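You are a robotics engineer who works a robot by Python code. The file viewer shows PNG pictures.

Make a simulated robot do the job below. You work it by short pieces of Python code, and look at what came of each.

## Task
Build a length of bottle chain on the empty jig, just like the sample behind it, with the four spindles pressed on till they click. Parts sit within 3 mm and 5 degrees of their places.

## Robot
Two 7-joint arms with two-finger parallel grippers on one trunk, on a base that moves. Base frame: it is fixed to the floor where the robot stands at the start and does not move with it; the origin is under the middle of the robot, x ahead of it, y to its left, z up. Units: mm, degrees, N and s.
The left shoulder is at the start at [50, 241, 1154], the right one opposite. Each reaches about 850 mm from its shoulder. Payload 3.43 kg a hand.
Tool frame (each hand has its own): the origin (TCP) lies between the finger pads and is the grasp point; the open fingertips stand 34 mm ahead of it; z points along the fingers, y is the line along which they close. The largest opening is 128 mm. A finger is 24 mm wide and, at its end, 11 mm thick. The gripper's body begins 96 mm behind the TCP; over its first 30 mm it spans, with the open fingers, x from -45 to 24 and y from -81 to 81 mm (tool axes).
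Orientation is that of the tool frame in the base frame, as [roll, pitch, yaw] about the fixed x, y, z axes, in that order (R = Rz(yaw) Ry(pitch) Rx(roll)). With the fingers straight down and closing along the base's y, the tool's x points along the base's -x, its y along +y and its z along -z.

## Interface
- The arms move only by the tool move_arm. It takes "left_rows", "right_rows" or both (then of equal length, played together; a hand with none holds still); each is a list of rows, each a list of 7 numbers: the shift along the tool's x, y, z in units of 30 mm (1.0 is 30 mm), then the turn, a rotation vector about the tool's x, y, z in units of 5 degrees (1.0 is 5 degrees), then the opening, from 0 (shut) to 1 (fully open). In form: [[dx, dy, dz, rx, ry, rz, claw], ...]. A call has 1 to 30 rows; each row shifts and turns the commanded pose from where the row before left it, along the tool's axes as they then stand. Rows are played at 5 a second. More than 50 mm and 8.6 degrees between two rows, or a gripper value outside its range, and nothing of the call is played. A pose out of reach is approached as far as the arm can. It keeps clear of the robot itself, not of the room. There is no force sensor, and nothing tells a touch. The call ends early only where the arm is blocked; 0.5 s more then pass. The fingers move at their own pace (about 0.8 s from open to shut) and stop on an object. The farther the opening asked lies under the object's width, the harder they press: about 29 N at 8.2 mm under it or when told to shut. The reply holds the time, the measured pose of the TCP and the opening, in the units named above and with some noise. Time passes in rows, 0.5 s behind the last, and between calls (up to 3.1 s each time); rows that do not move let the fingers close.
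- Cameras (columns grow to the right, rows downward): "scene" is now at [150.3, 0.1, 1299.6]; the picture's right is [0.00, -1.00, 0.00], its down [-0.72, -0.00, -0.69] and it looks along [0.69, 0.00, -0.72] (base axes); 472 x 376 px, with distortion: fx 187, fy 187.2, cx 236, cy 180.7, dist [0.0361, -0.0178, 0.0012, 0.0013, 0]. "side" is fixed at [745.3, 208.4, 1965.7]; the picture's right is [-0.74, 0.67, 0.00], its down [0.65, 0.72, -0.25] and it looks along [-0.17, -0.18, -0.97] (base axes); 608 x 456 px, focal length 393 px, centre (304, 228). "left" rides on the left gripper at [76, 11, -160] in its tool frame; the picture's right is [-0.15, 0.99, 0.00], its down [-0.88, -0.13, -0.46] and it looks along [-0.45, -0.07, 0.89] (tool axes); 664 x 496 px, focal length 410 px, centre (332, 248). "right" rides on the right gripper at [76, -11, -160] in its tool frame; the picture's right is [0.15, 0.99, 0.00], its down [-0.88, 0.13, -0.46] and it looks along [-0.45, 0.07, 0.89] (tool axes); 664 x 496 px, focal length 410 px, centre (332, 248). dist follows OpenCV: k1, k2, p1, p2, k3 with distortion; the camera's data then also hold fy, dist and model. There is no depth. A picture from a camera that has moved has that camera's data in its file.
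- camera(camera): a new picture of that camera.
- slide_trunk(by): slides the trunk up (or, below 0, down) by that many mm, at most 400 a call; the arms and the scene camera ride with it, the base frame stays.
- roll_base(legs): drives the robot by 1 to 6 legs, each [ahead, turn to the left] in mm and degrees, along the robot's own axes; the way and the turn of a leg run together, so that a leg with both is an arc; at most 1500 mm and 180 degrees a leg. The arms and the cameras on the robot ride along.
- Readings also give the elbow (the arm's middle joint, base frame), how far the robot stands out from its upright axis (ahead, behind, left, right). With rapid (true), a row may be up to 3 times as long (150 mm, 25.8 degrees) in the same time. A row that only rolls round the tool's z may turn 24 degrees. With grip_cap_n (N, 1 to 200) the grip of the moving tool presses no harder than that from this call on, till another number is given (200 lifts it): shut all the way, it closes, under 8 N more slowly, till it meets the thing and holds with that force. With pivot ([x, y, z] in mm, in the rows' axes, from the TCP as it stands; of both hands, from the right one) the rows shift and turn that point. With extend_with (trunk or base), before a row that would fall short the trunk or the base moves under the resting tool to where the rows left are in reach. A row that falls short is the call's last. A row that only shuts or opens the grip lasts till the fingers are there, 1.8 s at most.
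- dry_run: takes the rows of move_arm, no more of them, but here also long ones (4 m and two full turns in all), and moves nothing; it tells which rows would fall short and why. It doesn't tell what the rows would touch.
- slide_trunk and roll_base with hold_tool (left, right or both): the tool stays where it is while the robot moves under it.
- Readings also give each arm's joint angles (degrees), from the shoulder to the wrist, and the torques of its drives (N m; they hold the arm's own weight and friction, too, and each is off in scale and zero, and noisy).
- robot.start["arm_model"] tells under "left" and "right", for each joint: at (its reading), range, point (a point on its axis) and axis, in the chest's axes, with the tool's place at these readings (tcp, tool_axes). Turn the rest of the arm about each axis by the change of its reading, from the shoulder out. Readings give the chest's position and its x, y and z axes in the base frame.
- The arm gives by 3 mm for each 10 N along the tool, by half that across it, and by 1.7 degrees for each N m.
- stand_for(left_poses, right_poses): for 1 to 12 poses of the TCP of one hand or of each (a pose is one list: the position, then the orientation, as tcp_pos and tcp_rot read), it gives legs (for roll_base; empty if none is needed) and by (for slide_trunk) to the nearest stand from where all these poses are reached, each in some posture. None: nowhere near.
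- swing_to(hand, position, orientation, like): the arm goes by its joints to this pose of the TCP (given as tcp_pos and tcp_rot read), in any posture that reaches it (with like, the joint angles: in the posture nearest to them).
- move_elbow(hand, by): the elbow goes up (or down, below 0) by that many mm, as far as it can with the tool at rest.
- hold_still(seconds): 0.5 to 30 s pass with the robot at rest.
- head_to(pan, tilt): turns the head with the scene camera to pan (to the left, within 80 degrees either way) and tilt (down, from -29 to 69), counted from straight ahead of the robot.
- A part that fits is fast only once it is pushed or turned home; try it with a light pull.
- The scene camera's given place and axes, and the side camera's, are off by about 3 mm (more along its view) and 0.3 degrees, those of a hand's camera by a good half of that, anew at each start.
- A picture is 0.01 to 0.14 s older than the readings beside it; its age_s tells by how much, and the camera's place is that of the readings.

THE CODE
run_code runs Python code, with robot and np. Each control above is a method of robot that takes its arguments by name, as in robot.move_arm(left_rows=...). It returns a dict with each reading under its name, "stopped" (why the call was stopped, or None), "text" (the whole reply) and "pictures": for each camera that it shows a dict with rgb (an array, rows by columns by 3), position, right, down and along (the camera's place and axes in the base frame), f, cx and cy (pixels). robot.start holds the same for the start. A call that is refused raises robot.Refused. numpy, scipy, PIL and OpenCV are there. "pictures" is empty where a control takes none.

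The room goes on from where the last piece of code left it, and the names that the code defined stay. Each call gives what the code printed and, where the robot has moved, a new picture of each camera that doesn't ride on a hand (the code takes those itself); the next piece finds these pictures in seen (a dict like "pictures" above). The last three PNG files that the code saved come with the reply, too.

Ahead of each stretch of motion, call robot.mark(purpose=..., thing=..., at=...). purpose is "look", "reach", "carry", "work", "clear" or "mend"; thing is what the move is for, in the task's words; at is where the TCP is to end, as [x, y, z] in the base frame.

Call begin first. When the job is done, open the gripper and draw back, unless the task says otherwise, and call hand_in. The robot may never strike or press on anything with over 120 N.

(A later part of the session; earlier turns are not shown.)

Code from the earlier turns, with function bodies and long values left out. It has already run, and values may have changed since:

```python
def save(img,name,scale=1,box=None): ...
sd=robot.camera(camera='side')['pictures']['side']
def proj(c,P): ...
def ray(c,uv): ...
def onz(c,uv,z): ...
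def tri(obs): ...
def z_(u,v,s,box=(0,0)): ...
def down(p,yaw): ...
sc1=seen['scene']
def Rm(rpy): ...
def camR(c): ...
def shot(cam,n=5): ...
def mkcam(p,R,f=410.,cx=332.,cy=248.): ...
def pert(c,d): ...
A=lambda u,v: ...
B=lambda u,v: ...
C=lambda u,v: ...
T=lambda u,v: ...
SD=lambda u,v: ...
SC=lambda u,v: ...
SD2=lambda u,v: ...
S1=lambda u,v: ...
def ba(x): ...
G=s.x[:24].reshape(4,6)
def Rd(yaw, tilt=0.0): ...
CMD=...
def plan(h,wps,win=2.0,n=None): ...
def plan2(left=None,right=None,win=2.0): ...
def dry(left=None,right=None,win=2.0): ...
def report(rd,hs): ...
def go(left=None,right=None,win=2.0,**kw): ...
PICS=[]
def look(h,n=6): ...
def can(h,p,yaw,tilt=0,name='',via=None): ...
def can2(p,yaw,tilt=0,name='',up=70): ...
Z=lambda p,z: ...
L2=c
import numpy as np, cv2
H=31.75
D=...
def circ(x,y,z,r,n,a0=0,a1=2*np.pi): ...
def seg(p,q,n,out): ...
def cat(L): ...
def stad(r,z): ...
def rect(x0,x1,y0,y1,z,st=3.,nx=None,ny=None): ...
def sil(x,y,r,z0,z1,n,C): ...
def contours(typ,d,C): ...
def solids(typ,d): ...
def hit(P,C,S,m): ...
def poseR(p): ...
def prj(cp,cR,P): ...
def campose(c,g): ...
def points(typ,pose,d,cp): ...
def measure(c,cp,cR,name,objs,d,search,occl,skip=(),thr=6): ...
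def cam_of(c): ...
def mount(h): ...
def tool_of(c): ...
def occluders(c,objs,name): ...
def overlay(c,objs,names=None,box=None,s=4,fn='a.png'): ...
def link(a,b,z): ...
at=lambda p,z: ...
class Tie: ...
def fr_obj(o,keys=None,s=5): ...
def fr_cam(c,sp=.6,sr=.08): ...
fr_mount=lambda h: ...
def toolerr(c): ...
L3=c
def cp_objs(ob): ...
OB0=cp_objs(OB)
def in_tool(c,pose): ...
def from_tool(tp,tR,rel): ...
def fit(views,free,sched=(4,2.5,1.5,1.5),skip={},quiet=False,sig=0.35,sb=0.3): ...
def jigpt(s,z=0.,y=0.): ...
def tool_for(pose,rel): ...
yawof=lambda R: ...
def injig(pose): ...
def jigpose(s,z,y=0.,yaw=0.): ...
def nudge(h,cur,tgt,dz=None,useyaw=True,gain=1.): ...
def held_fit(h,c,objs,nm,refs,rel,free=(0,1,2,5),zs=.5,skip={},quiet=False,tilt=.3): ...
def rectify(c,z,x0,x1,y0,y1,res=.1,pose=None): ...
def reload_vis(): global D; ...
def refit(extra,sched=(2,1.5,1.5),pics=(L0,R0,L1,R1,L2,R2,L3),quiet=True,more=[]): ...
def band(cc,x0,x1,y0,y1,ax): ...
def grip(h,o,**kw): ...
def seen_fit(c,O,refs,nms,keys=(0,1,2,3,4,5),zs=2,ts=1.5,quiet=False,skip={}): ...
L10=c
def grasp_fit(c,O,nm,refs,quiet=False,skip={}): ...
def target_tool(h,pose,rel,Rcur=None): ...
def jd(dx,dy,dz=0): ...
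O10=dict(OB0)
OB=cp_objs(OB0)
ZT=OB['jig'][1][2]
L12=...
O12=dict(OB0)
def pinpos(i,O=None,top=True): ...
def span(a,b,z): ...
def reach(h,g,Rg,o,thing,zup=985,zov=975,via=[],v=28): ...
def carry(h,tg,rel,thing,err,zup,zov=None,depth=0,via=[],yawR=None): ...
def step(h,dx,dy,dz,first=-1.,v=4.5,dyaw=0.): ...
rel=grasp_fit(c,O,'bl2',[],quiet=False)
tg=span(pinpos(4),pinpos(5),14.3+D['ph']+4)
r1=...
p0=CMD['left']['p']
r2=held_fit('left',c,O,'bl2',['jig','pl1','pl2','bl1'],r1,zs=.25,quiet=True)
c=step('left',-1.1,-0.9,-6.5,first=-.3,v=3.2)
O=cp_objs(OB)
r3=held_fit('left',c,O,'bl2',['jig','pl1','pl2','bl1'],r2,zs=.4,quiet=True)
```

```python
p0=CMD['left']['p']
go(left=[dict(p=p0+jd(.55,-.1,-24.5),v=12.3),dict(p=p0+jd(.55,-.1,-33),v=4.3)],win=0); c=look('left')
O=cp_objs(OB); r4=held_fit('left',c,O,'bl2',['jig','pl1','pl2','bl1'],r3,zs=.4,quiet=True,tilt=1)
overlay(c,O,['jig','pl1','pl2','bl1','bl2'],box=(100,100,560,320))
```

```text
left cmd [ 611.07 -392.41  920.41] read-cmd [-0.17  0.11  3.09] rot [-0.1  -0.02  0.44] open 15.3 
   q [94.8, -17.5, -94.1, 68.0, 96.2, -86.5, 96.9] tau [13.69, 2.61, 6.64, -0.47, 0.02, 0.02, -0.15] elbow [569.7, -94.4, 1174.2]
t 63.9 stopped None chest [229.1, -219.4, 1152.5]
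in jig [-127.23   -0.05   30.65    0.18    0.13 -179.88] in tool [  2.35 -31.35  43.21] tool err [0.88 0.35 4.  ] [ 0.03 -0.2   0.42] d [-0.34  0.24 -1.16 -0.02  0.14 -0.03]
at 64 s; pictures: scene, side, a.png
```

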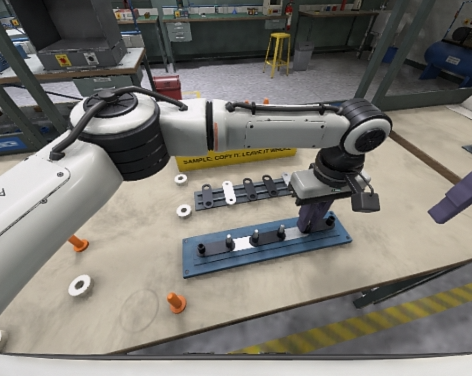

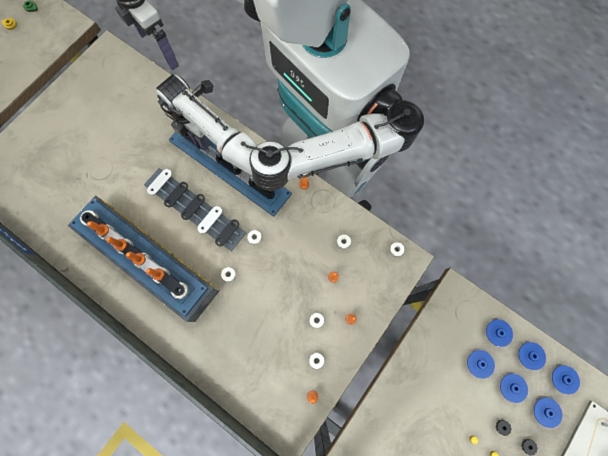

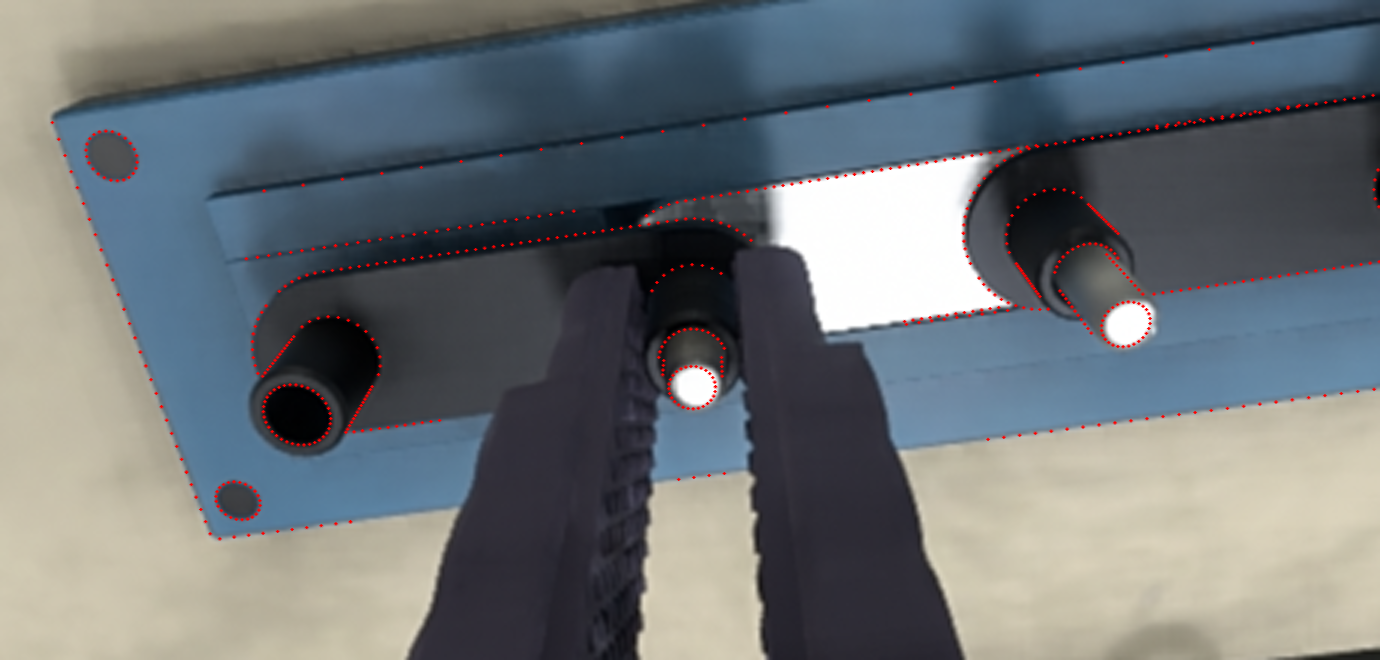

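```python
p0=CMD['left']['p']
go(left=[dict(p=p0+jd(0,0,-12.0),v=5)],win=0); c=look('left')
O=cp_objs(OB); r5=held_fit('left',c,O,'bl2',['jig','pl1','pl2','bl1'],r4,zs=.4,quiet=True)
if injig(O['bl2'][1])[2]<20:
    robot.mark(purpose='clear',thing='bush link',at=[611,-392,980])
    grip('left',40)
    c=look('left'); seen_fit(c,O,['jig'],['bl2','bl1','pl2'],zs=.4,ts=.2,quiet=True)
    for k in ('bl2','bl1','pl2'): OB[k][1][:]=O[k][1]
    overlay(c,O,['jig','pl1','pl2','bl1','bl2'],box=(100,100,560,320))
sdc=pert(sd,G[2]); scc=pert(sc1,G[3]); SD1=lambda u,v:z_(u,v,8,(60,185))
for a,b in (((710,688),(364,122)),((235,308),(850,73)),((951,840),(229,319)),((1274,843),(154,655)),((1226,820),(118,512))):
    P,r_=tri([(sdc,SD1(*a)),(scc,S1(*b))]); print(P,injig(np.r_[P,0,0,0])[:3],r_)
print(injig(OB['rD'][1]))
```

```text
left cmd [ 611.07 -392.41  908.41] read-cmd [0.13 0.81 2.29] rot [-0.1  -0.02  0.44] open 15.3 
   q [93.5, -17.6, -95.0, 68.0, 95.3, -85.5, 96.9] tau [14.09, 2.31, 6.65, -0.51, 0.01, 0.0, -0.18] elbow [570.2, -92.5, 1167.1]
t 64.8 stopped None chest [229.1, -219.4, 1152.5]
in jig [-127.63   -0.42   19.57    0.14    0.08 -179.87] in tool [  2.34 -31.37  43.29] tool err [1.35 0.12 4.97] [-0.05 -0.17  0.42] d [-0.11 -0.78 -1.03 -0.02  0.18 -0.02]
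left cmd [ 611.07 -392.41  908.41] read-cmd [-0.17  1.51  3.29] rot [-0.2  -0.04  0.44] open 40.6 
   q [93.5, -17.6, -94.9, 68.0, 95.3, -85.6, 97.0] tau [13.28, 3.11, 6.34, -0.31, 0.06, 0.0, -0.26] elbow [570.2, -92.5, 1167.1]
t 65.6 stopped None chest [229.0, -219.4, 1152.5]
bl2 in jig [-126.95    0.75   19.35    0.11    0.02 -179.71]
bl1 in jig [ 0.17  0.39 18.5  -0.17 -0.02  0.37]
pl2 in jig [-63.14   0.32  14.4    0.    -0.15   0.3 ]
sig [0.17 0.16 0.29 0.18 0.16 0.16] tool err [0.54 0.34 4.46] [-0.14 -0.19  0.36]
[ 925.57 -134.14 1051.52] [  96.59 -359.8   200.97] [-0.31 -0.2  -0.42  0.24]
[ 962.03 -321.19 1053.2 ] [ -93.98 -359.44  202.65] [-0.01 -0.01 -0.01  0.01]
[912.93 -72.37 977.32] [ 159.64 -359.34  126.77] [-0.22 -0.1  -0.27  0.17]
[849.73 -28.88 853.08] [ 214.52 -305.73    2.53] [ 0.29  0.09  0.31 -0.21]
[850.09 -30.1  929.66] [ 213.25 -305.85   79.11] [-0.12 -0.04 -0.13  0.09]
[ 207.31 -256.23    0.      0.      0.   -101.14]
at 66 s; pictures: scene, side, a.png
```

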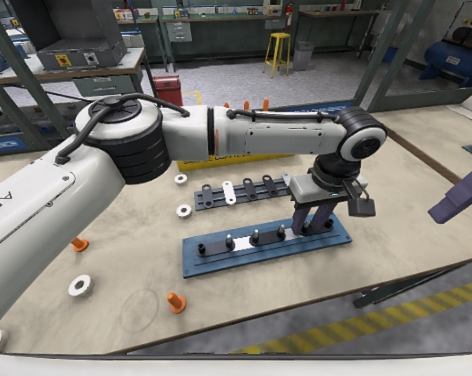

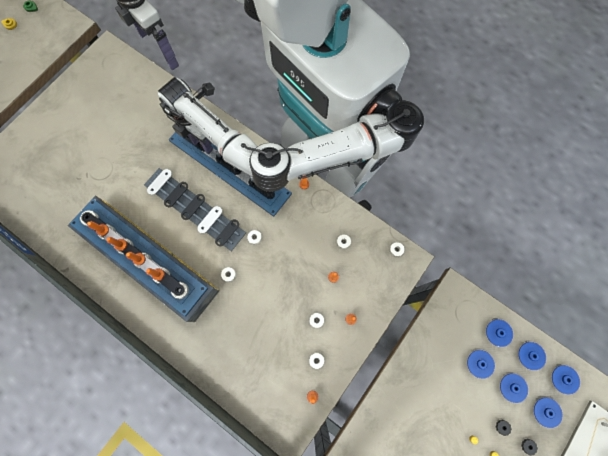

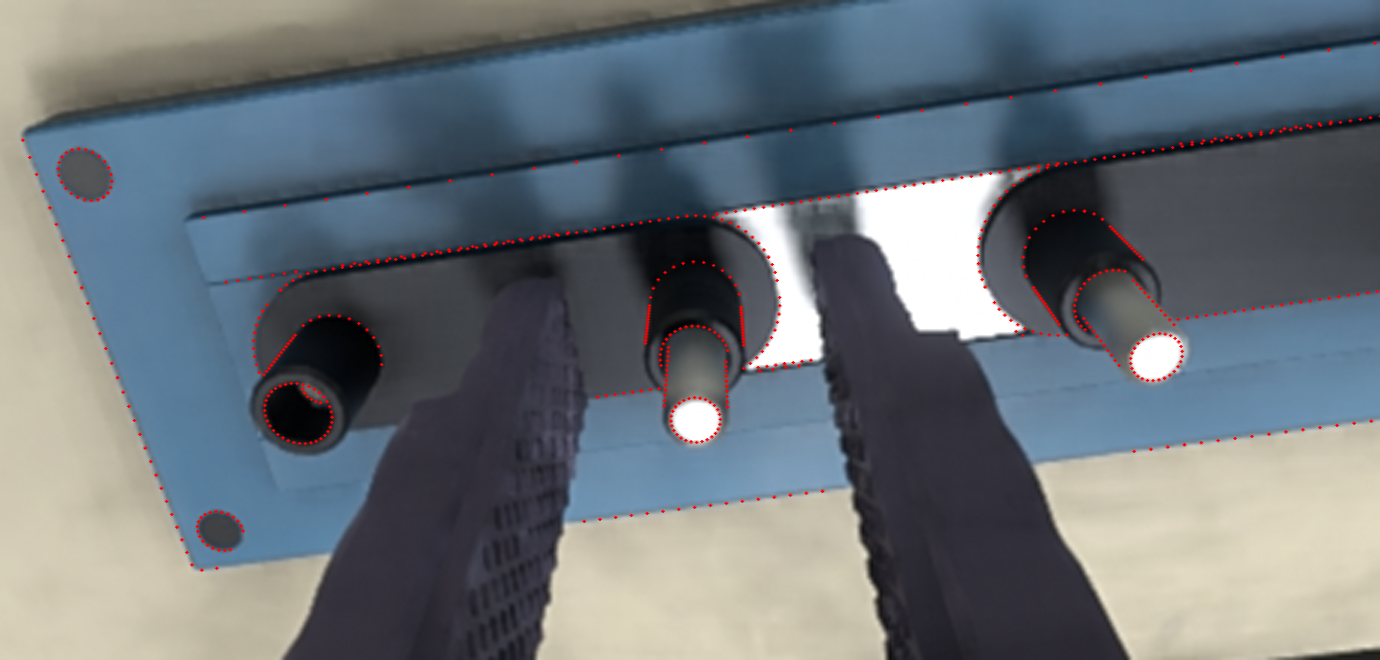

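```python
YJ=OB['jig'][1][5]-90
for k in ('bl1','bl2','bl3'): OB[k][1][2]=ZT+18.6; OB[k][1][3:5]=0
for k in ('pl1','pl2'): OB[k][1][2]=ZT+14.35; OB[k][1][3:5]=0
o=OB['rD'][1]; g=np.array([o[0],o[1],ZT+38.])-np.array([0,-1,0])
c=reach('left',g,Rd(YJ),60,'roller',zup=982,zov=955,v=24)
if c:
    O=cp_objs(OB); fit([(c,O,['rD','rC','k3'])],fr_cam(c,1.5,.1),sched=(6,4,2,1.5)); print(toolerr(c),in_tool(c,O['rD'][1])[0]); save(c['rgb'],'a.png',2)
```

```text
left cmd [802.56 -44.51 888.73] read-cmd [-0.96  2.31  1.87] rot [-0.25  0.26  0.16] open 59.4 
   q [90.6, 27.5, -96.0, 69.3, 92.9, -84.9, 53.6] tau [16.93, 2.4, 6.05, 0.12, 0.0, -0.01, -0.19] elbow [567.9, 141.9, 1152.1]
t 69.3 stopped None chest [229.1, -219.0, 1151.0]
36 rD 139 rms 0.59 top:91/+0.38 hole:48/-0.34
36 k3 106 rms 0.33 plate:41/-0.14 plateb:33/-0.29 holeb:32/-0.30
(array([-0.04,  1.02,  2.2 ]), array([-0.08,  0.23,  0.12])) [ 0.18 -1.96 40.38]
at 69 s; pictures: scene, side, a.png
```

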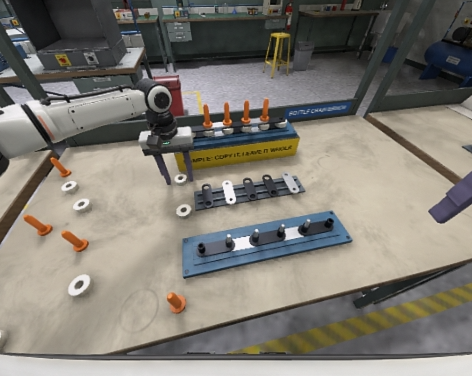

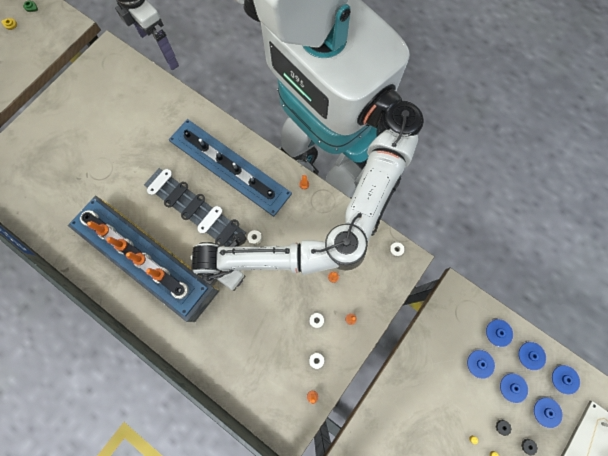

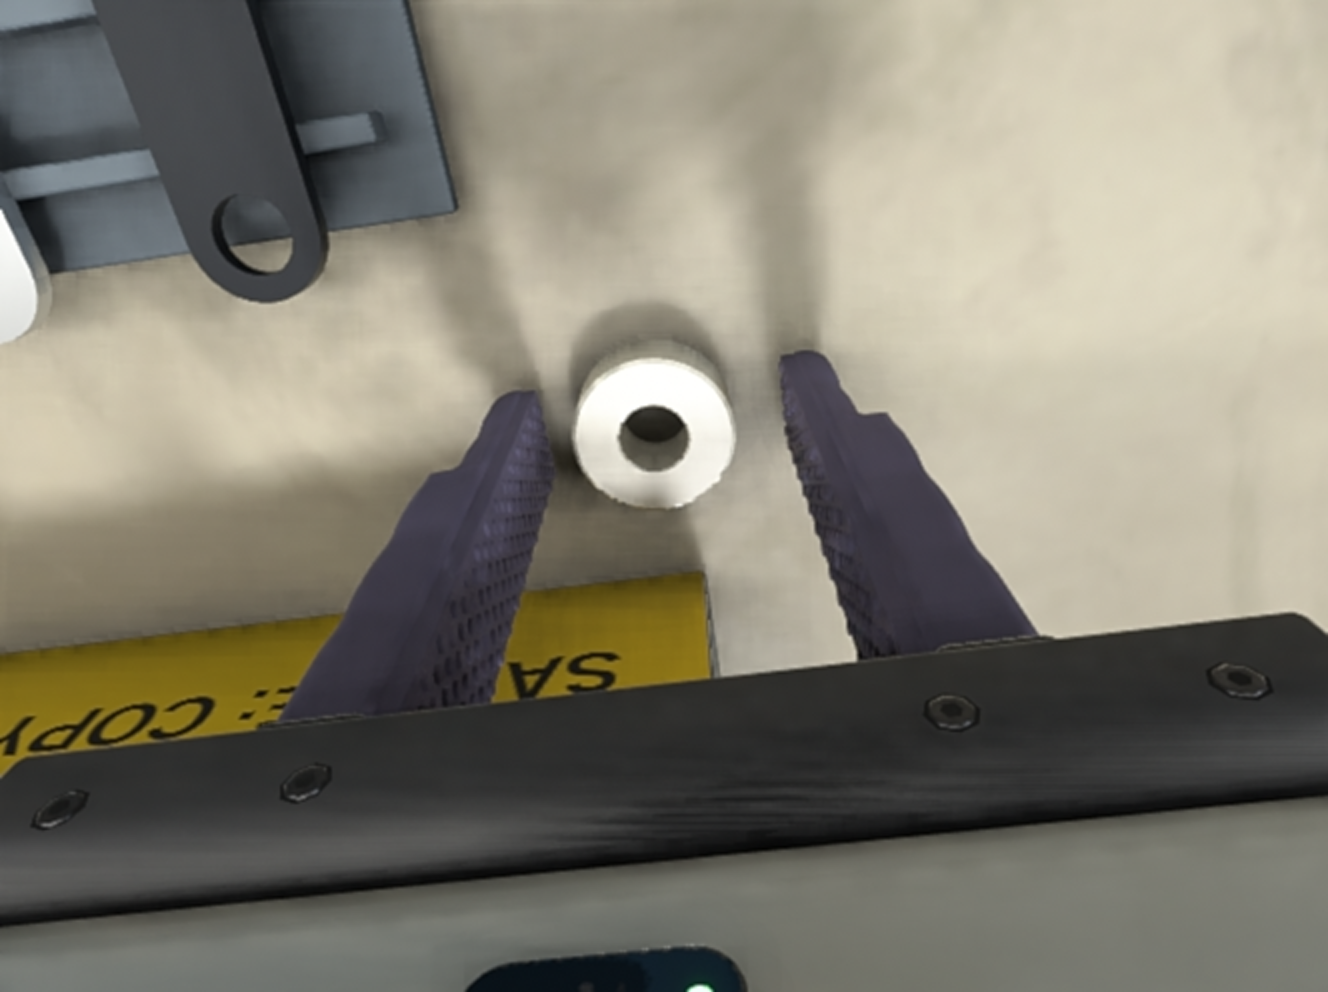

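```python
grip('left',28)
c=look('left'); O=cp_objs(OB); rel=grasp_fit(c,O,'rD',['k3'])
def bushpos(i,O=None):
    O=O or OB; o=O[{0:'bl3',1:'bl3',2:'bl1',3:'bl1',4:'bl2',5:'bl2'}[i]][1]
    c2=[o[:3]+poseR(o)@np.array([s*H,0,D['bh']]) for s in (1,-1)]; n=jigpt((5-2*i)*H)
    return min(c2,key=lambda p:np.linalg.norm((p-n)[:2]))
def ij(p): return injig(np.r_[p[:3],0,0,0])[:3]
print([ij(bushpos(i)) for i in range(6)])
def carry(h,tg,rel,thing,err,zup,zov=None,depth=0,via=[],yawR=None,slow=10,vs=6):
    if yawR is None: p,Rg=target_tool(h,tg,rel)
    else: Rg=yawR; p=tg[:3]-Rg@rel[0]
    p=p-np.array(err); print('to',p,yawof(Rg))
    robot.mark(purpose='carry',thing=thing,at=[float(p[0]),float(p[1]),float(p[2]-depth)])
    p0=CMD[h]['p']
    w=[dict(p=Z(p0,zup),v=35)]+via+[dict(p=Z(p,zov or zup),R=Rg),dict(p=p+[0,0,slow],v=18),dict(p=p,v=vs)]
    rows,e=plan(h,w); t=robot.dry_run(**{h+'_rows':rows})
    if 'every row' not in t['text']: print('NOT RUN',t['text']); return None
    go(**{h:w}); return look(h)
tg=np.r_[bushpos(4)+[0,0,4.0],0,0,0]
c=carry('left',tg,rel,'roller',[1.5,.3,2.5],960,992,27,yawR=Rd(YJ),slow=24,vs=8)
JREF=['jig','pl1','pl2','bl1','bl2','bl3']
if c:
    O=cp_objs(OB); r1=held_fit('left',c,O,'rD',JREF,rel,free=(0,1,2),zs=.3,tilt=0)
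    overlay(c,O,JREF+['rD'],box=(150,110,510,310))
```

```text
left cmd [802.56 -44.51 888.73] read-cmd [-0.96  2.41  1.87] rot [-0.25  0.26  0.16] open 37.9 
   q [90.6, 27.5, -96.0, 69.3, 92.8, -84.9, 53.6] tau [17.08, 1.81, 6.3, 0.03, 0.11, -0.06, -0.17] elbow [567.9, 141.9, 1152.1]
t 70.0 stopped None chest [229.1, -219.0, 1151.0]
37 k3 105 rms 0.30 plate:42/-0.05 plateb:31/-0.18 holeb:32/-0.28
37 rD 121 rms 0.63 top:72/+0.35 hole:49/-0.23
in tool [-0.27  0.48 40.04] [-179.9     0.16 -168.73] tool err [-0.39  1.18  1.86] [-0.09  0.21  0.13] pose [802.19 -42.87 850.55   0.01   0.05   0.  ]
[array([158.21,  -0.23,  46.23]), array([94.71, -0.37, 46.23]), array([31.92,  0.59, 46.23]), array([-31.57,   0.19,  46.23]), array([-95.2 ,   0.91,  46.23]), array([-158.7 ,    0.58,   46.23])]
to [ 607.03 -392.83  938.32] 11.138720439505484
left cmd [ 607.03 -392.83  938.32] read-cmd [0.57 2.33 0.28] rot [-0.25  0.26  0.16] open 37.9 
   q [96.9, -17.3, -93.2, 68.5, 98.4, -87.4, 97.4] tau [13.04, 3.5, 5.94, -0.58, 0.01, 0.03, -0.2] elbow [570.6, -93.3, 1185.5]
t 74.1 stopped None chest [229.1, -219.0, 1151.5]
38 jig 206 rms 0.44 base:77/+0.07 raise:21/-0.09 screw:48/+0.11 pocket-1:1/-0.39 jtop-1:8/+0.10 pocket1:10/-0.53 seam:41/+1.04
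38 pl1 100 rms 0.38 plate:50/+0.07 topa:28/+0.06 sila:22/-0.38
38 pl2 126 rms 0.40 plate:36/-0.22 topa:28/+0.05 sila:15/-0.48 topb:28/-0.00 silb:19/-0.35
38 bl1 202 rms 0.56 plate:51/+0.17 plateb:63/-0.61 topa:9/-0.88 sila:28/-0.05 foota:9/-0.32 topb:4/-1.07 silb:26/+0.17 footb:12/-0.25
38 bl2 123 rms 0.37 plate:11/-0.03 plateb:56/-0.14 topb:30/-0.23 silb:14/+0.04 footb:12/+0.32
38 bl3 24 rms 0.60 plate:2/-0.01 plateb:20/+0.52 foota:2/+0.70
38 rD 112 rms 0.58 top:62/+0.42 hole:50/-0.21
in jig [ -94.47    0.5    50.14   -0.16   -0.   -101.06] in tool [-0.42  0.53 40.1 ] tool err [1.72 1.2  2.47] [-0.26  0.15  0.21] d [ 0.93 -0.19  0.24 -0.08 -0.11  0.02]
at 74 s; pictures: scene, side, a.png
```

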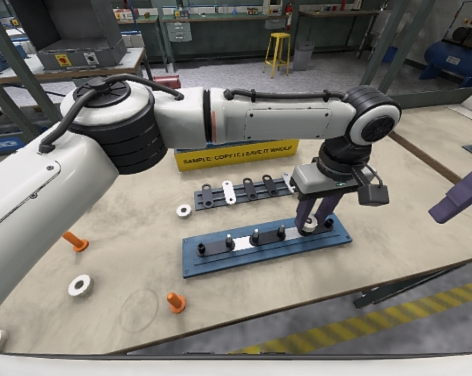

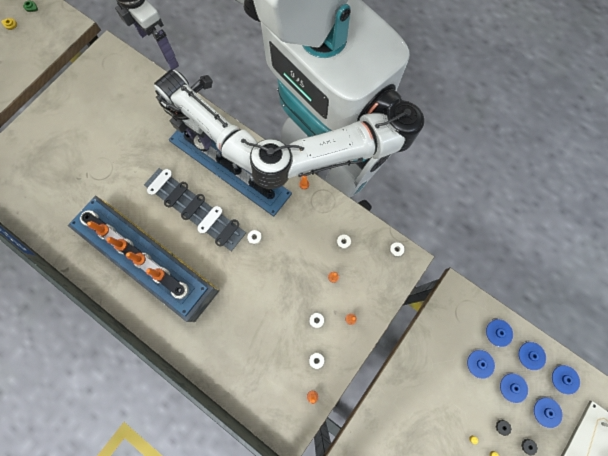

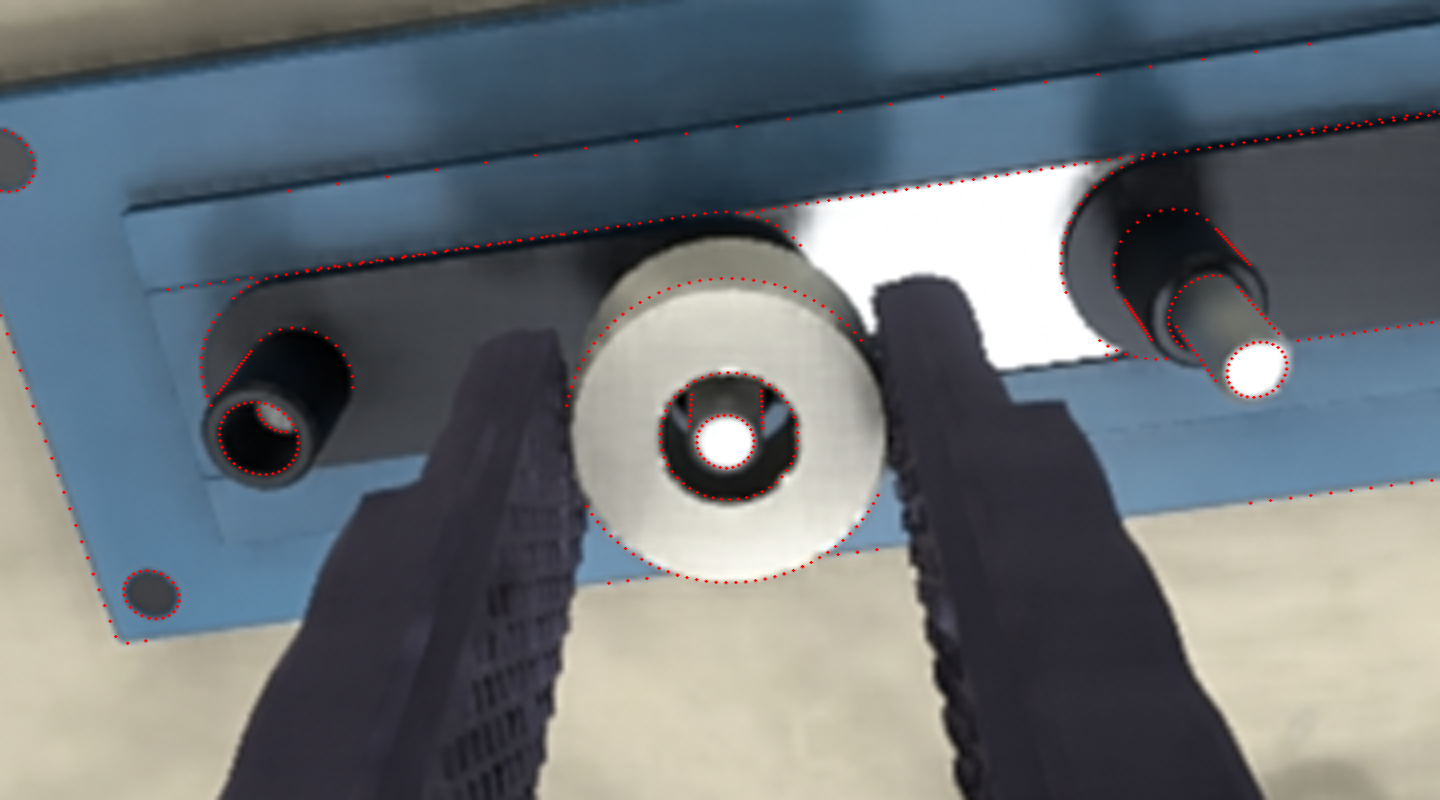

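```python
src=open('vis.py').read()
src=src.replace("""L.append((circ(0,0,d['rh'],d['rr'],100),1,0,'top'));""","""L.append((circ(0,0,d['rh'],d['rt'],100),1,1,'topn')); L.append((circ(0,0,d['rh'],d['rf'],100),0,-1,'topf')); L.append((circ(0,0,.5,d['rb'],100),0,1,'bot'));""")
src=src.replace("""    if typ=='jig': ok&=""","""    if typ=='roller': ok&=~((tag!='hole')&(np.abs(fd)<.12))
    if typ=='jig': ok&=""")
open('vis.py','w').write(src); D.update(rt=19.3,rf=19.7,rb=19.9); reload_vis()
Lh=c; Oh=O; Lg=PICS[-2]; Og=cp_objs(OB); Og['rD'][1][:]=from_tool(*tool_of(Lg),rel)
rollers=['r'+k for k in 'ABCDEF']
views=[(Lh,Oh,['rD']),(Lg,Og,['rD']),(L2,OB0,['rC','rE']),(L3,OB0,['rC','rE']),(L10,O10,['rB']),(L12,O12,['rA'])]
fr=[(D,k,.5) for k in ('rt','rf','rb','ri','rh')]+fr_obj(Oh['rD'])+fr_obj(Og['rD'])+sum([fr_obj(OB0[k],s=.3) for k in ('rA','rB','rC','rE')],[])
fit(views,fr,sched=(2,1.5,1.5)); print({k:round(D[k],2) for k in ('rt','rf','rb','ri','rh')})
rel=in_tool(Lg,Og['rD'][1]); print(rel[0])
def joint_fit(h,c,nm,rel,loose,refs,free=(0,1,2),zs=.3,tilt=0,quiet=True,skip={}):
    O=cp_objs(OB); O[nm][1][:]=from_tool(*tool_of(c),rel)
    fit([(c,O,refs)],fr_cam(c,1.5,.1),quiet=True,skip=skip); O[nm][1][:]=from_tool(*tool_of(c),rel)
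    fr=fr_cam(c,1.5,.1)+[(O[nm][1],k,(zs if k==2 else 3)) for k in free]+(fr_obj(O[nm],(3,4),tilt) if tilt else [])
    for k in loose: fr+=fr_obj(O[k],s=.4)
    fit([(c,O,refs+[nm])],fr,quiet=quiet,skip=skip)
    r=in_tool(c,O[nm][1]); print(nm,'in jig',injig(O[nm][1]),'in tool',r[0],'tool err',*toolerr(c))
    return r,O
SK={'jig':('seam','pocket')}
r1,O=joint_fit('left',c,'rD',rel,['bl2','pl2','bl1'],JREF,quiet=False,skip=SK); print(ij(bushpos(4,O)),ij(pinpos(4,O)))
```

```text
38 rD 140 rms 0.46 topn:21/+0.32 topf:39/+0.24 bot:30/-0.50 hole:50/-0.31
37 rD 138 rms 0.50 topn:29/-0.03 topf:39/+0.78 bot:20/-0.12 hole:50/-0.26
0 rC 159 rms 0.30 topn:38/-0.08 topf:47/-0.11 bot:24/+0.39 hole:50/+0.21
0 rE 160 rms 0.25 topn:39/-0.02 topf:47/-0.22 bot:24/+0.11 hole:50/+0.11
2 rC 146 rms 0.30 topn:40/-0.19 topf:23/-0.16 bot:33/+0.34 hole:50/+0.19
2 rE 134 rms 0.28 topn:40/-0.27 topf:20/-0.13 bot:24/-0.04 hole:50/+0.16
9 rB 159 rms 0.29 topn:35/-0.14 topf:47/-0.13 bot:27/-0.16 hole:50/+0.02
15 rA 130 rms 0.33 topn:38/+0.03 topf:12/+0.18 bot:34/+0.16 hole:46/-0.01
{'rt': np.float64(20.09), 'rf': np.float64(19.52), 'rb': np.float64(19.83), 'ri': np.float64(8.4), 'rh': np.float64(17.02)}
[-0.61  0.48 40.04]
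38 jig 154 rms 0.16 base:77/-0.00 raise:21/+0.01 screw:48/+0.14 jtop-1:8/-0.03
38 pl1 99 rms 0.34 plate:49/+0.07 topa:28/+0.07 sila:22/-0.44
38 pl2 127 rms 0.38 plate:36/-0.13 topa:28/+0.02 sila:15/-0.50 topb:28/+0.02 silb:20/-0.31
38 bl1 203 rms 0.45 plate:50/-0.07 plateb:63/-0.50 topa:9/-0.58 sila:28/-0.00 foota:8/-0.01 topb:6/-1.02 silb:27/+0.23 footb:12/+0.09
38 bl2 123 rms 0.35 plate:11/+0.01 plateb:56/-0.25 topb:30/-0.23 silb:14/+0.02 footb:12/+0.31
38 bl3 24 rms 0.46 plate:2/-0.07 plateb:20/+0.35 foota:2/+0.50
38 rD 140 rms 0.46 topn:21/+0.33 topf:39/+0.28 bot:30/-0.47 hole:50/-0.30
rD in jig [ -94.63    0.35   50.23   -0.17   -0.02 -101.06] in tool [-0.49  0.54 39.91] tool err [1.82 1.01 2.37] [-0.2   0.14  0.24]
[-95.3    0.73  46.23] [-95.11   0.13  67.34]
at 74 s; pictures: none, as the robot has not moved
```

```python
for k in ('bl2','pl2','bl1'): OB[k][1][:]=O[k][1]
c=step('left',-.6,.25,-8.5,first=-1.5,v=3.5)
r2,O=joint_fit('left',c,'rD',r1,['bl2','pl2'],JREF,skip=SK); print(ij(bushpos(4,O)))
overlay(c,O,JREF+['rD'],box=(150,110,510,310))
```

```text
left cmd [ 606.9  -393.47  929.82] read-cmd [1.4  2.57 1.08] rot [-0.33  0.14  0.16] open 37.9 
   q [96.1, -17.3, -93.8, 68.7, 97.7, -86.7, 97.6] tau [13.26, 3.49, 6.17, -0.34, 0.18, -0.09, -0.19] elbow [571.6, -93.3, 1181.7]
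t 74.9 stopped None chest [229.1, -219.0, 1151.5]
rD in jig [ -94.77    0.76   41.68   -0.17   -0.03 -101.06] in tool [-0.45  0.49 39.92] tool err [1.6  1.48 2.33] [-0.19  0.12  0.24]
[-95.28   0.76  46.23]
at 75 s; pictures: scene, side, a.png
```

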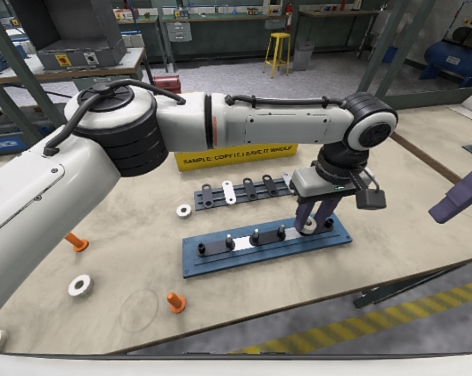

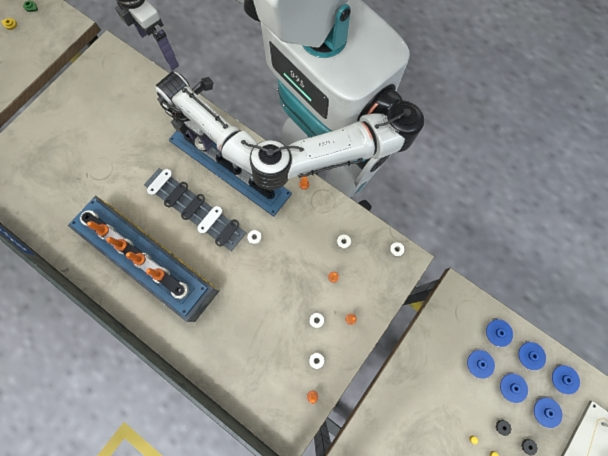

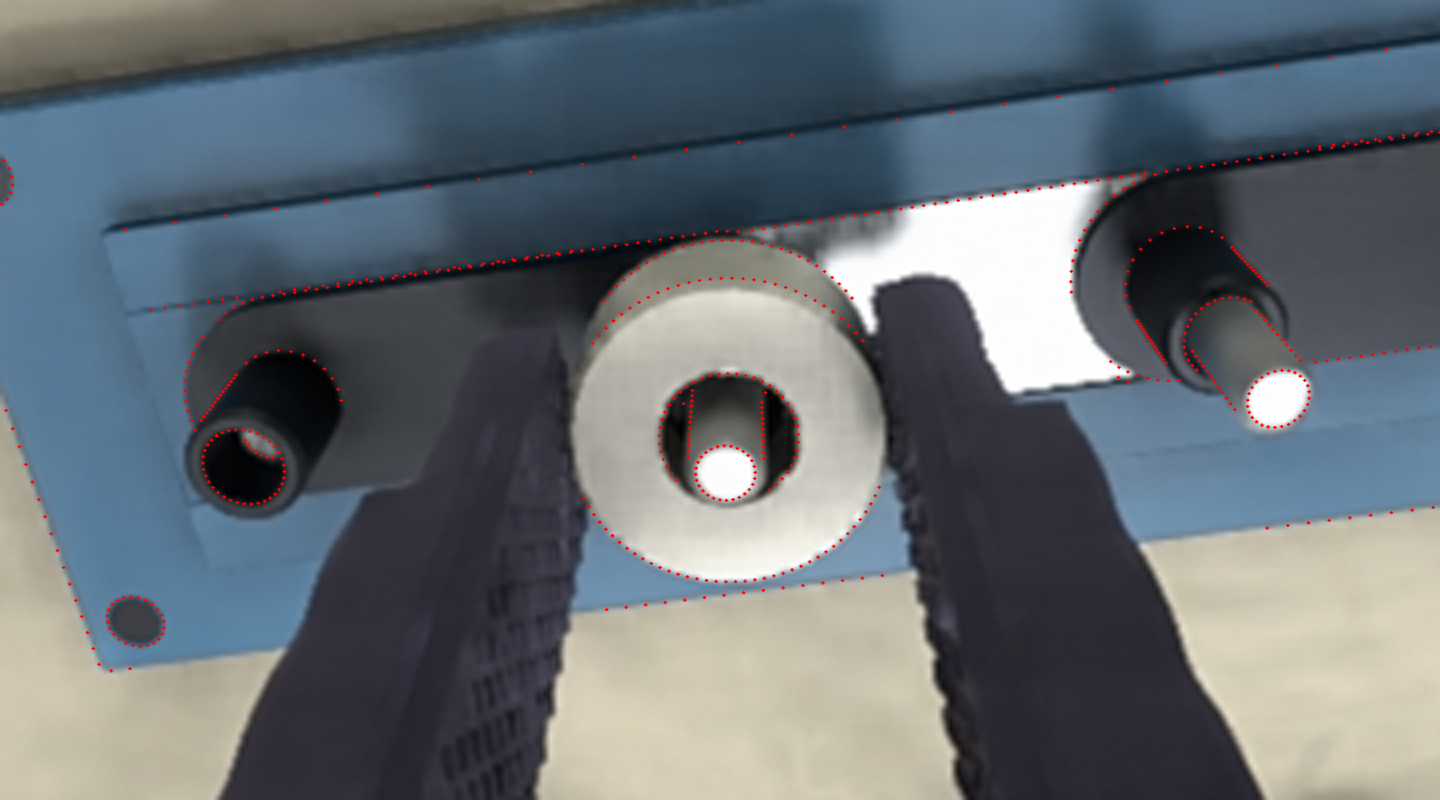

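```python
for k in rollers: SK[k]=('topn',)
def setdown(h,nm,rel,dx,dy,dz,zexp,o,thing,loose,refs,v=7,zup=985):
    p0=CMD[h]['p']
    go(**{h:[dict(p=p0+jd(dx,dy,dz),v=v)]},win=0.6); c=look(h)
    r,O=joint_fit(h,c,nm,rel,loose,refs,skip=SK)
    if injig(O[nm][1])[2]>zexp+1.6: print('NOT DOWN'); return None
    p0=CMD[h]['p']; robot.mark(purpose='clear',thing=thing,at=[float(p0[0]),float(p0[1]),zup])
    grip(h,o); c=look(h)
    O[nm][1][2]=ZT+zexp; O[nm][1][3:5]=0
    fit([(c,O,refs)],fr_cam(c,1.5,.1),quiet=True,skip=SK)
    fr=fr_cam(c,1.5,.1)+fr_obj(O[nm],s=1)+[(O[nm][1],2,.7)]
    for k in loose: fr+=fr_obj(O[k],s=.4)
    fit([(c,O,refs+[nm])],fr,quiet=True,skip=SK); print('placed',nm,injig(O[nm][1]))
    for k in [nm]+loose: OB[k][1][:]=O[k][1]
    overlay(c,O,refs+[nm],box=(120,100,540,320),fn='b.png')
    return c
def fetch_roller(h,nm,yaw,err,refs,**kw):
    o=OB[nm][1]; g=np.array([o[0],o[1],ZT+38.])-np.array(err)
    c=reach(h,g,Rd(yaw),60,'roller',v=24,**kw)
    if c:
        O=cp_objs(OB); fit([(c,O,[nm]+refs)],fr_cam(c,1.5,.1),sched=(6,4,2,1.5),skip=SK); print(toolerr(c),'in tool',in_tool(c,O[nm][1])[0]); save(c['rgb'],'a.png',1.5)
    return c
c=setdown('left','rD',r2,-.4,0,-18.5,23.0,52,'roller',['bl2','pl2'],JREF)
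if c:
    JREF.append('rD')
    c=fetch_roller('left','rE',YJ,[0,-1.5,.5],['rF','sp3','sp2'],zup=982,zov=972)
```

```text
left cmd [ 606.98 -393.86  911.32] read-cmd [-0.78  1.76  2.88] rot [-0.24  0.16  0.16] open 37.9 
   q [94.2, -17.8, -95.2, 68.3, 96.3, -85.4, 97.7] tau [12.37, 1.54, 5.62, -0.75, 0.2, 0.38, -0.23] elbow [570.0, -95.8, 1168.6]
t 76.0 stopped None chest [229.0, -219.1, 1151.7]
rD in jig [ -95.56    1.47   24.42   -0.18   -0.03 -101.04] in tool [-0.25  0.49 39.85] tool err [1.17 0.97 3.5 ] [-0.15  0.11  0.28]
left cmd [ 606.98 -393.86  911.32] read-cmd [0.12 1.06 2.58] rot [-0.24  0.16  0.16] open 52.0 
   q [94.2, -17.8, -95.3, 68.4, 96.3, -85.3, 97.8] tau [13.09, 1.89, 6.23, -0.87, 0.15, -0.13, -0.26] elbow [570.0, -95.8, 1168.6]
t 76.7 stopped None chest [229.2, -219.4, 1151.6]
placed rD [ -95.75    1.16   23.56    0.      0.   -101.04]
left cmd [704.21 215.78 888.23] read-cmd [-1.61  2.22 -0.73] rot [-0.24  0.16  0.16] open 59.9 
   q [87.5, 68.9, -92.4, 88.2, 89.5, -85.2, 31.1] tau [11.2, 2.67, 6.91, 0.15, 0.02, -0.03, -0.24] elbow [414.5, 300.9, 1151.7]
t 81.6 stopped None chest [229.9, -219.7, 1156.5]
42 rE 118 rms 0.55 topf:48/+0.85 bot:20/-0.14 hole:50/-0.20
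42 sp3 145 rms 0.52 flange:30/-0.37 flangen:34/-0.03 sil:50/-0.45 top:14/+0.38 foot:17/-0.32
(array([-0.38,  2.14,  1.04]), array([-0.24,  0.05, -0.05])) in tool [ 0.26 -3.49 38.74]
at 82 s; pictures: scene, side, b.png, a.png
```

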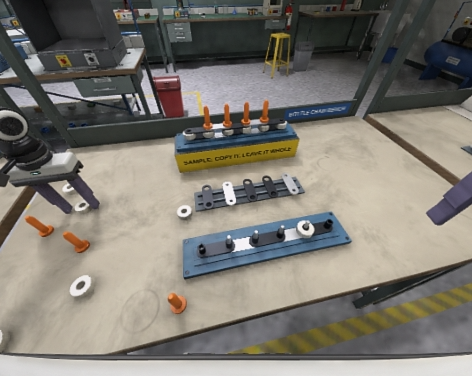

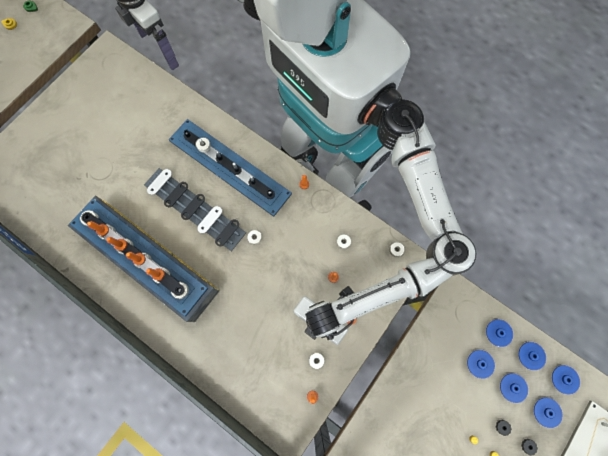

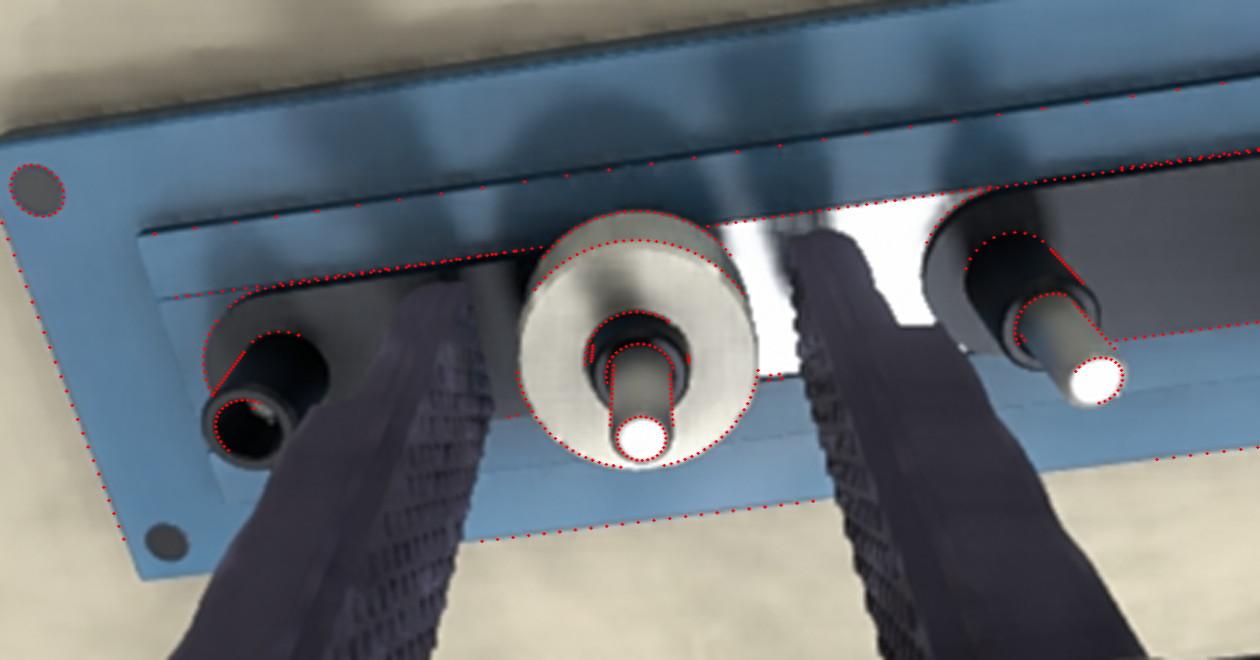

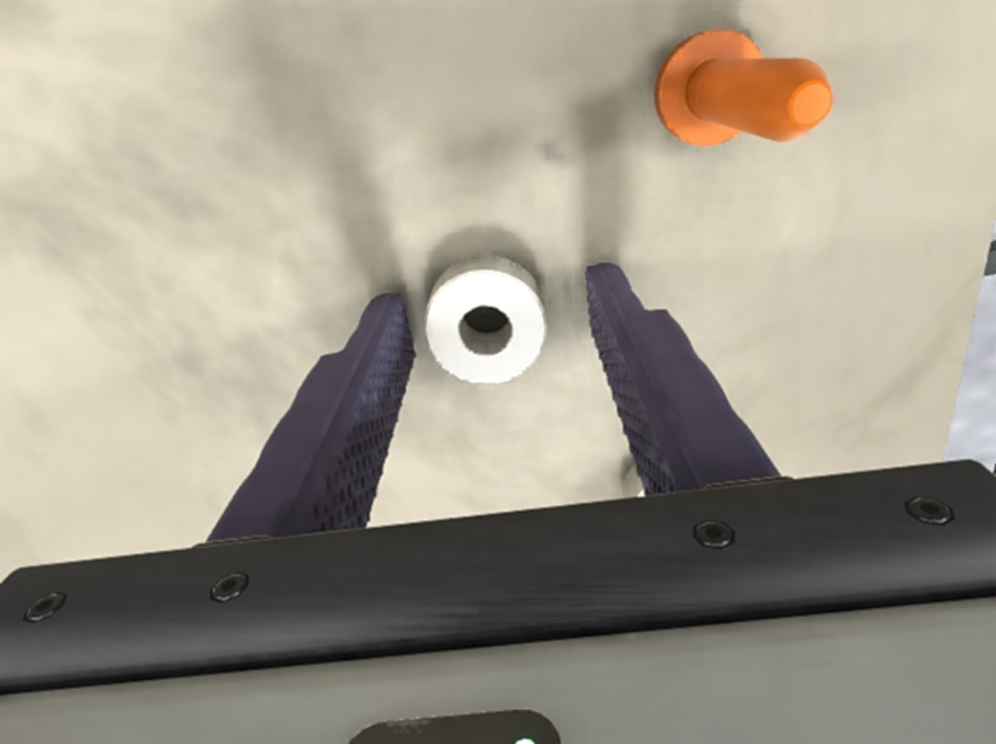

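```python
D['rf']=19.3; D['ri']=8.5
def roller_to(h,nm,i,err,refs,loose,zup=985,zov=990,yaw=None,via=[]):
    grip(h,28)
    c=look(h); O=cp_objs(OB); rel=grasp_fit(c,O,nm,refs,quiet=True,skip=SK)
    tg=np.r_[bushpos(i)+[0,0,4.0],0,0,0]
    c=carry(h,tg,rel,'roller',err,zup,zov,27,yawR=Rd(YJ if yaw is None else yaw),slow=24,vs=8,via=via)
    if not c: return rel,None,None
    r1,O=joint_fit(h,c,nm,rel,loose,JREF,skip=SK)
    for k in loose: OB[k][1][:]=O[k][1]
    off=ij(O[nm][1])-ij(bushpos(i,O)); print('bush',ij(bushpos(i,O)),'pin',ij(pinpos(i,O)),'OFFSET',off)
    overlay(c,O,JREF+[nm],box=(150,110,510,310))
    return r1,O,off
r1,O,off=roller_to('left','rE',3,[.8,0,1.5],['sp3'],['bl1','pl2'],zup=980)
```

```text
left cmd [704.21 215.78 888.23] read-cmd [-1.81  2.22 -0.83] rot [-0.24  0.16  0.16] open 37.9 
   q [87.5, 68.9, -92.4, 88.2, 89.5, -85.2, 31.1] tau [11.56, 2.02, 6.84, -0.16, 0.11, -0.09, -0.21] elbow [414.5, 300.9, 1151.7]
t 82.3 stopped None chest [229.9, -219.7, 1156.5]
in tool [ 0.59  0.52 37.54] [-179.77    0.03 -168.88] tool err [-0.44  2.42 -0.14] [-0.21  0.05 -0.02] pose [703.06 218.45 850.55   0.02   0.02   0.  ]
to [ 596.85 -330.23  936.82] 11.138720439505484
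left cmd [ 596.85 -330.23  936.82] read-cmd [ 1.55 -0.67  1.98] rot [-0.12  0.08  0.16] open 37.9 
   q [96.0, -5.1, -92.1, 86.1, 96.2, -87.7, 102.9] tau [13.13, 2.04, 6.59, -0.74, 0.07, -0.01, -0.19] elbow [588.2, -28.2, 1184.6]
t 87.0 stopped None chest [230.2, -218.8, 1152.6]
rE in jig [ -31.8    -0.81   51.84    0.07   -0.06 -101.01] in tool [ 0.68  0.65 37.44] tool err [2.07 0.39 3.  ] [-0.2  -0.02  0.1 ]
bush [-32.1    0.61  46.23] pin [-31.49   0.49  67.34] OFFSET [ 0.31 -1.42  5.61]
at 87 s; pictures: scene, side, a.png
```

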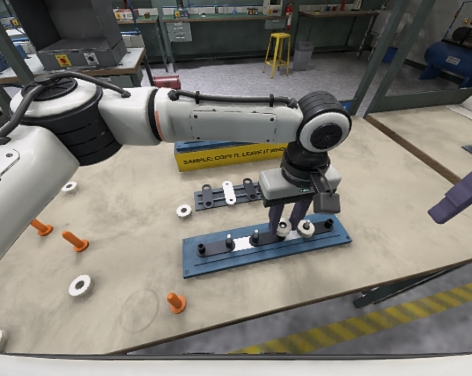

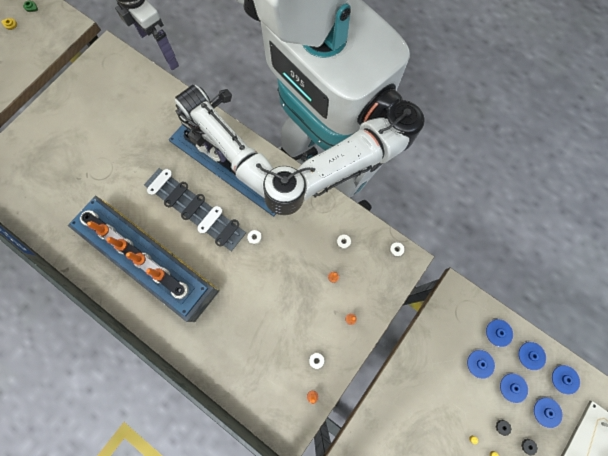

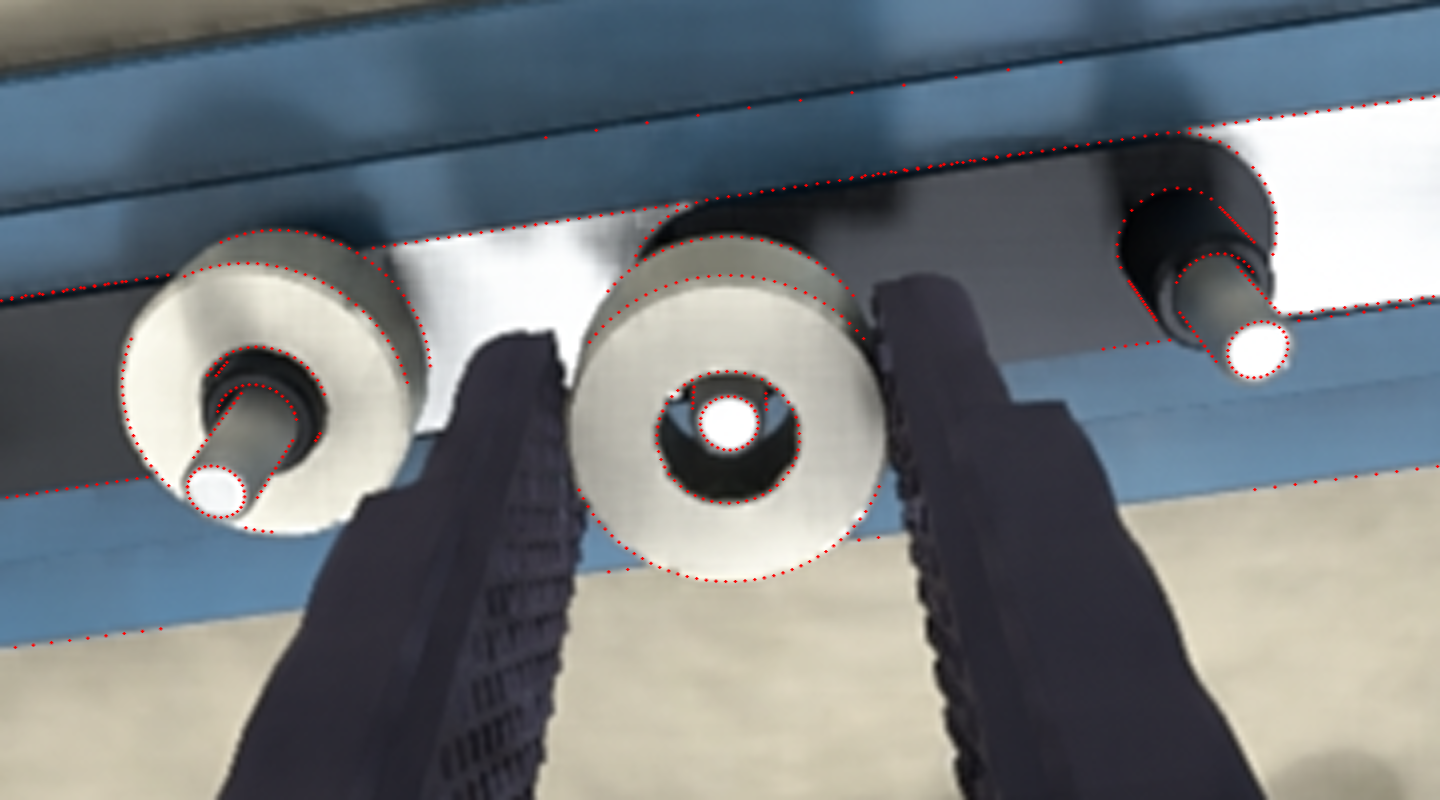

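```python
c=step('left',-.25,1.2,-9.8,first=-2.5,v=3.7)
r2,O=joint_fit('left',c,'rE',r1,['bl1','pl2'],JREF,skip=SK); print(ij(bushpos(3,O)))
overlay(c,O,JREF+['rE'],box=(150,110,510,310))
```

```text
left cmd [ 595.73 -330.71  927.02] read-cmd [0.17 2.11 1.38] rot [-0.12  0.08  0.06] open 37.9 
   q [95.0, -5.1, -92.9, 86.6, 95.3, -86.9, 103.3] tau [13.36, 2.34, 6.59, -0.04, 0.03, -0.04, -0.21] elbow [587.3, -27.8, 1177.6]
t 88.0 stopped None chest [230.2, -218.8, 1152.6]
rE in jig [ -31.32    1.05   41.56    0.12   -0.05 -101.03] in tool [ 0.74  0.7  37.38] tool err [1.34 0.91 2.47] [-0.16 -0.02  0.07]
[-32.11   0.81  46.23]
at 88 s; pictures: scene, side, a.png
```

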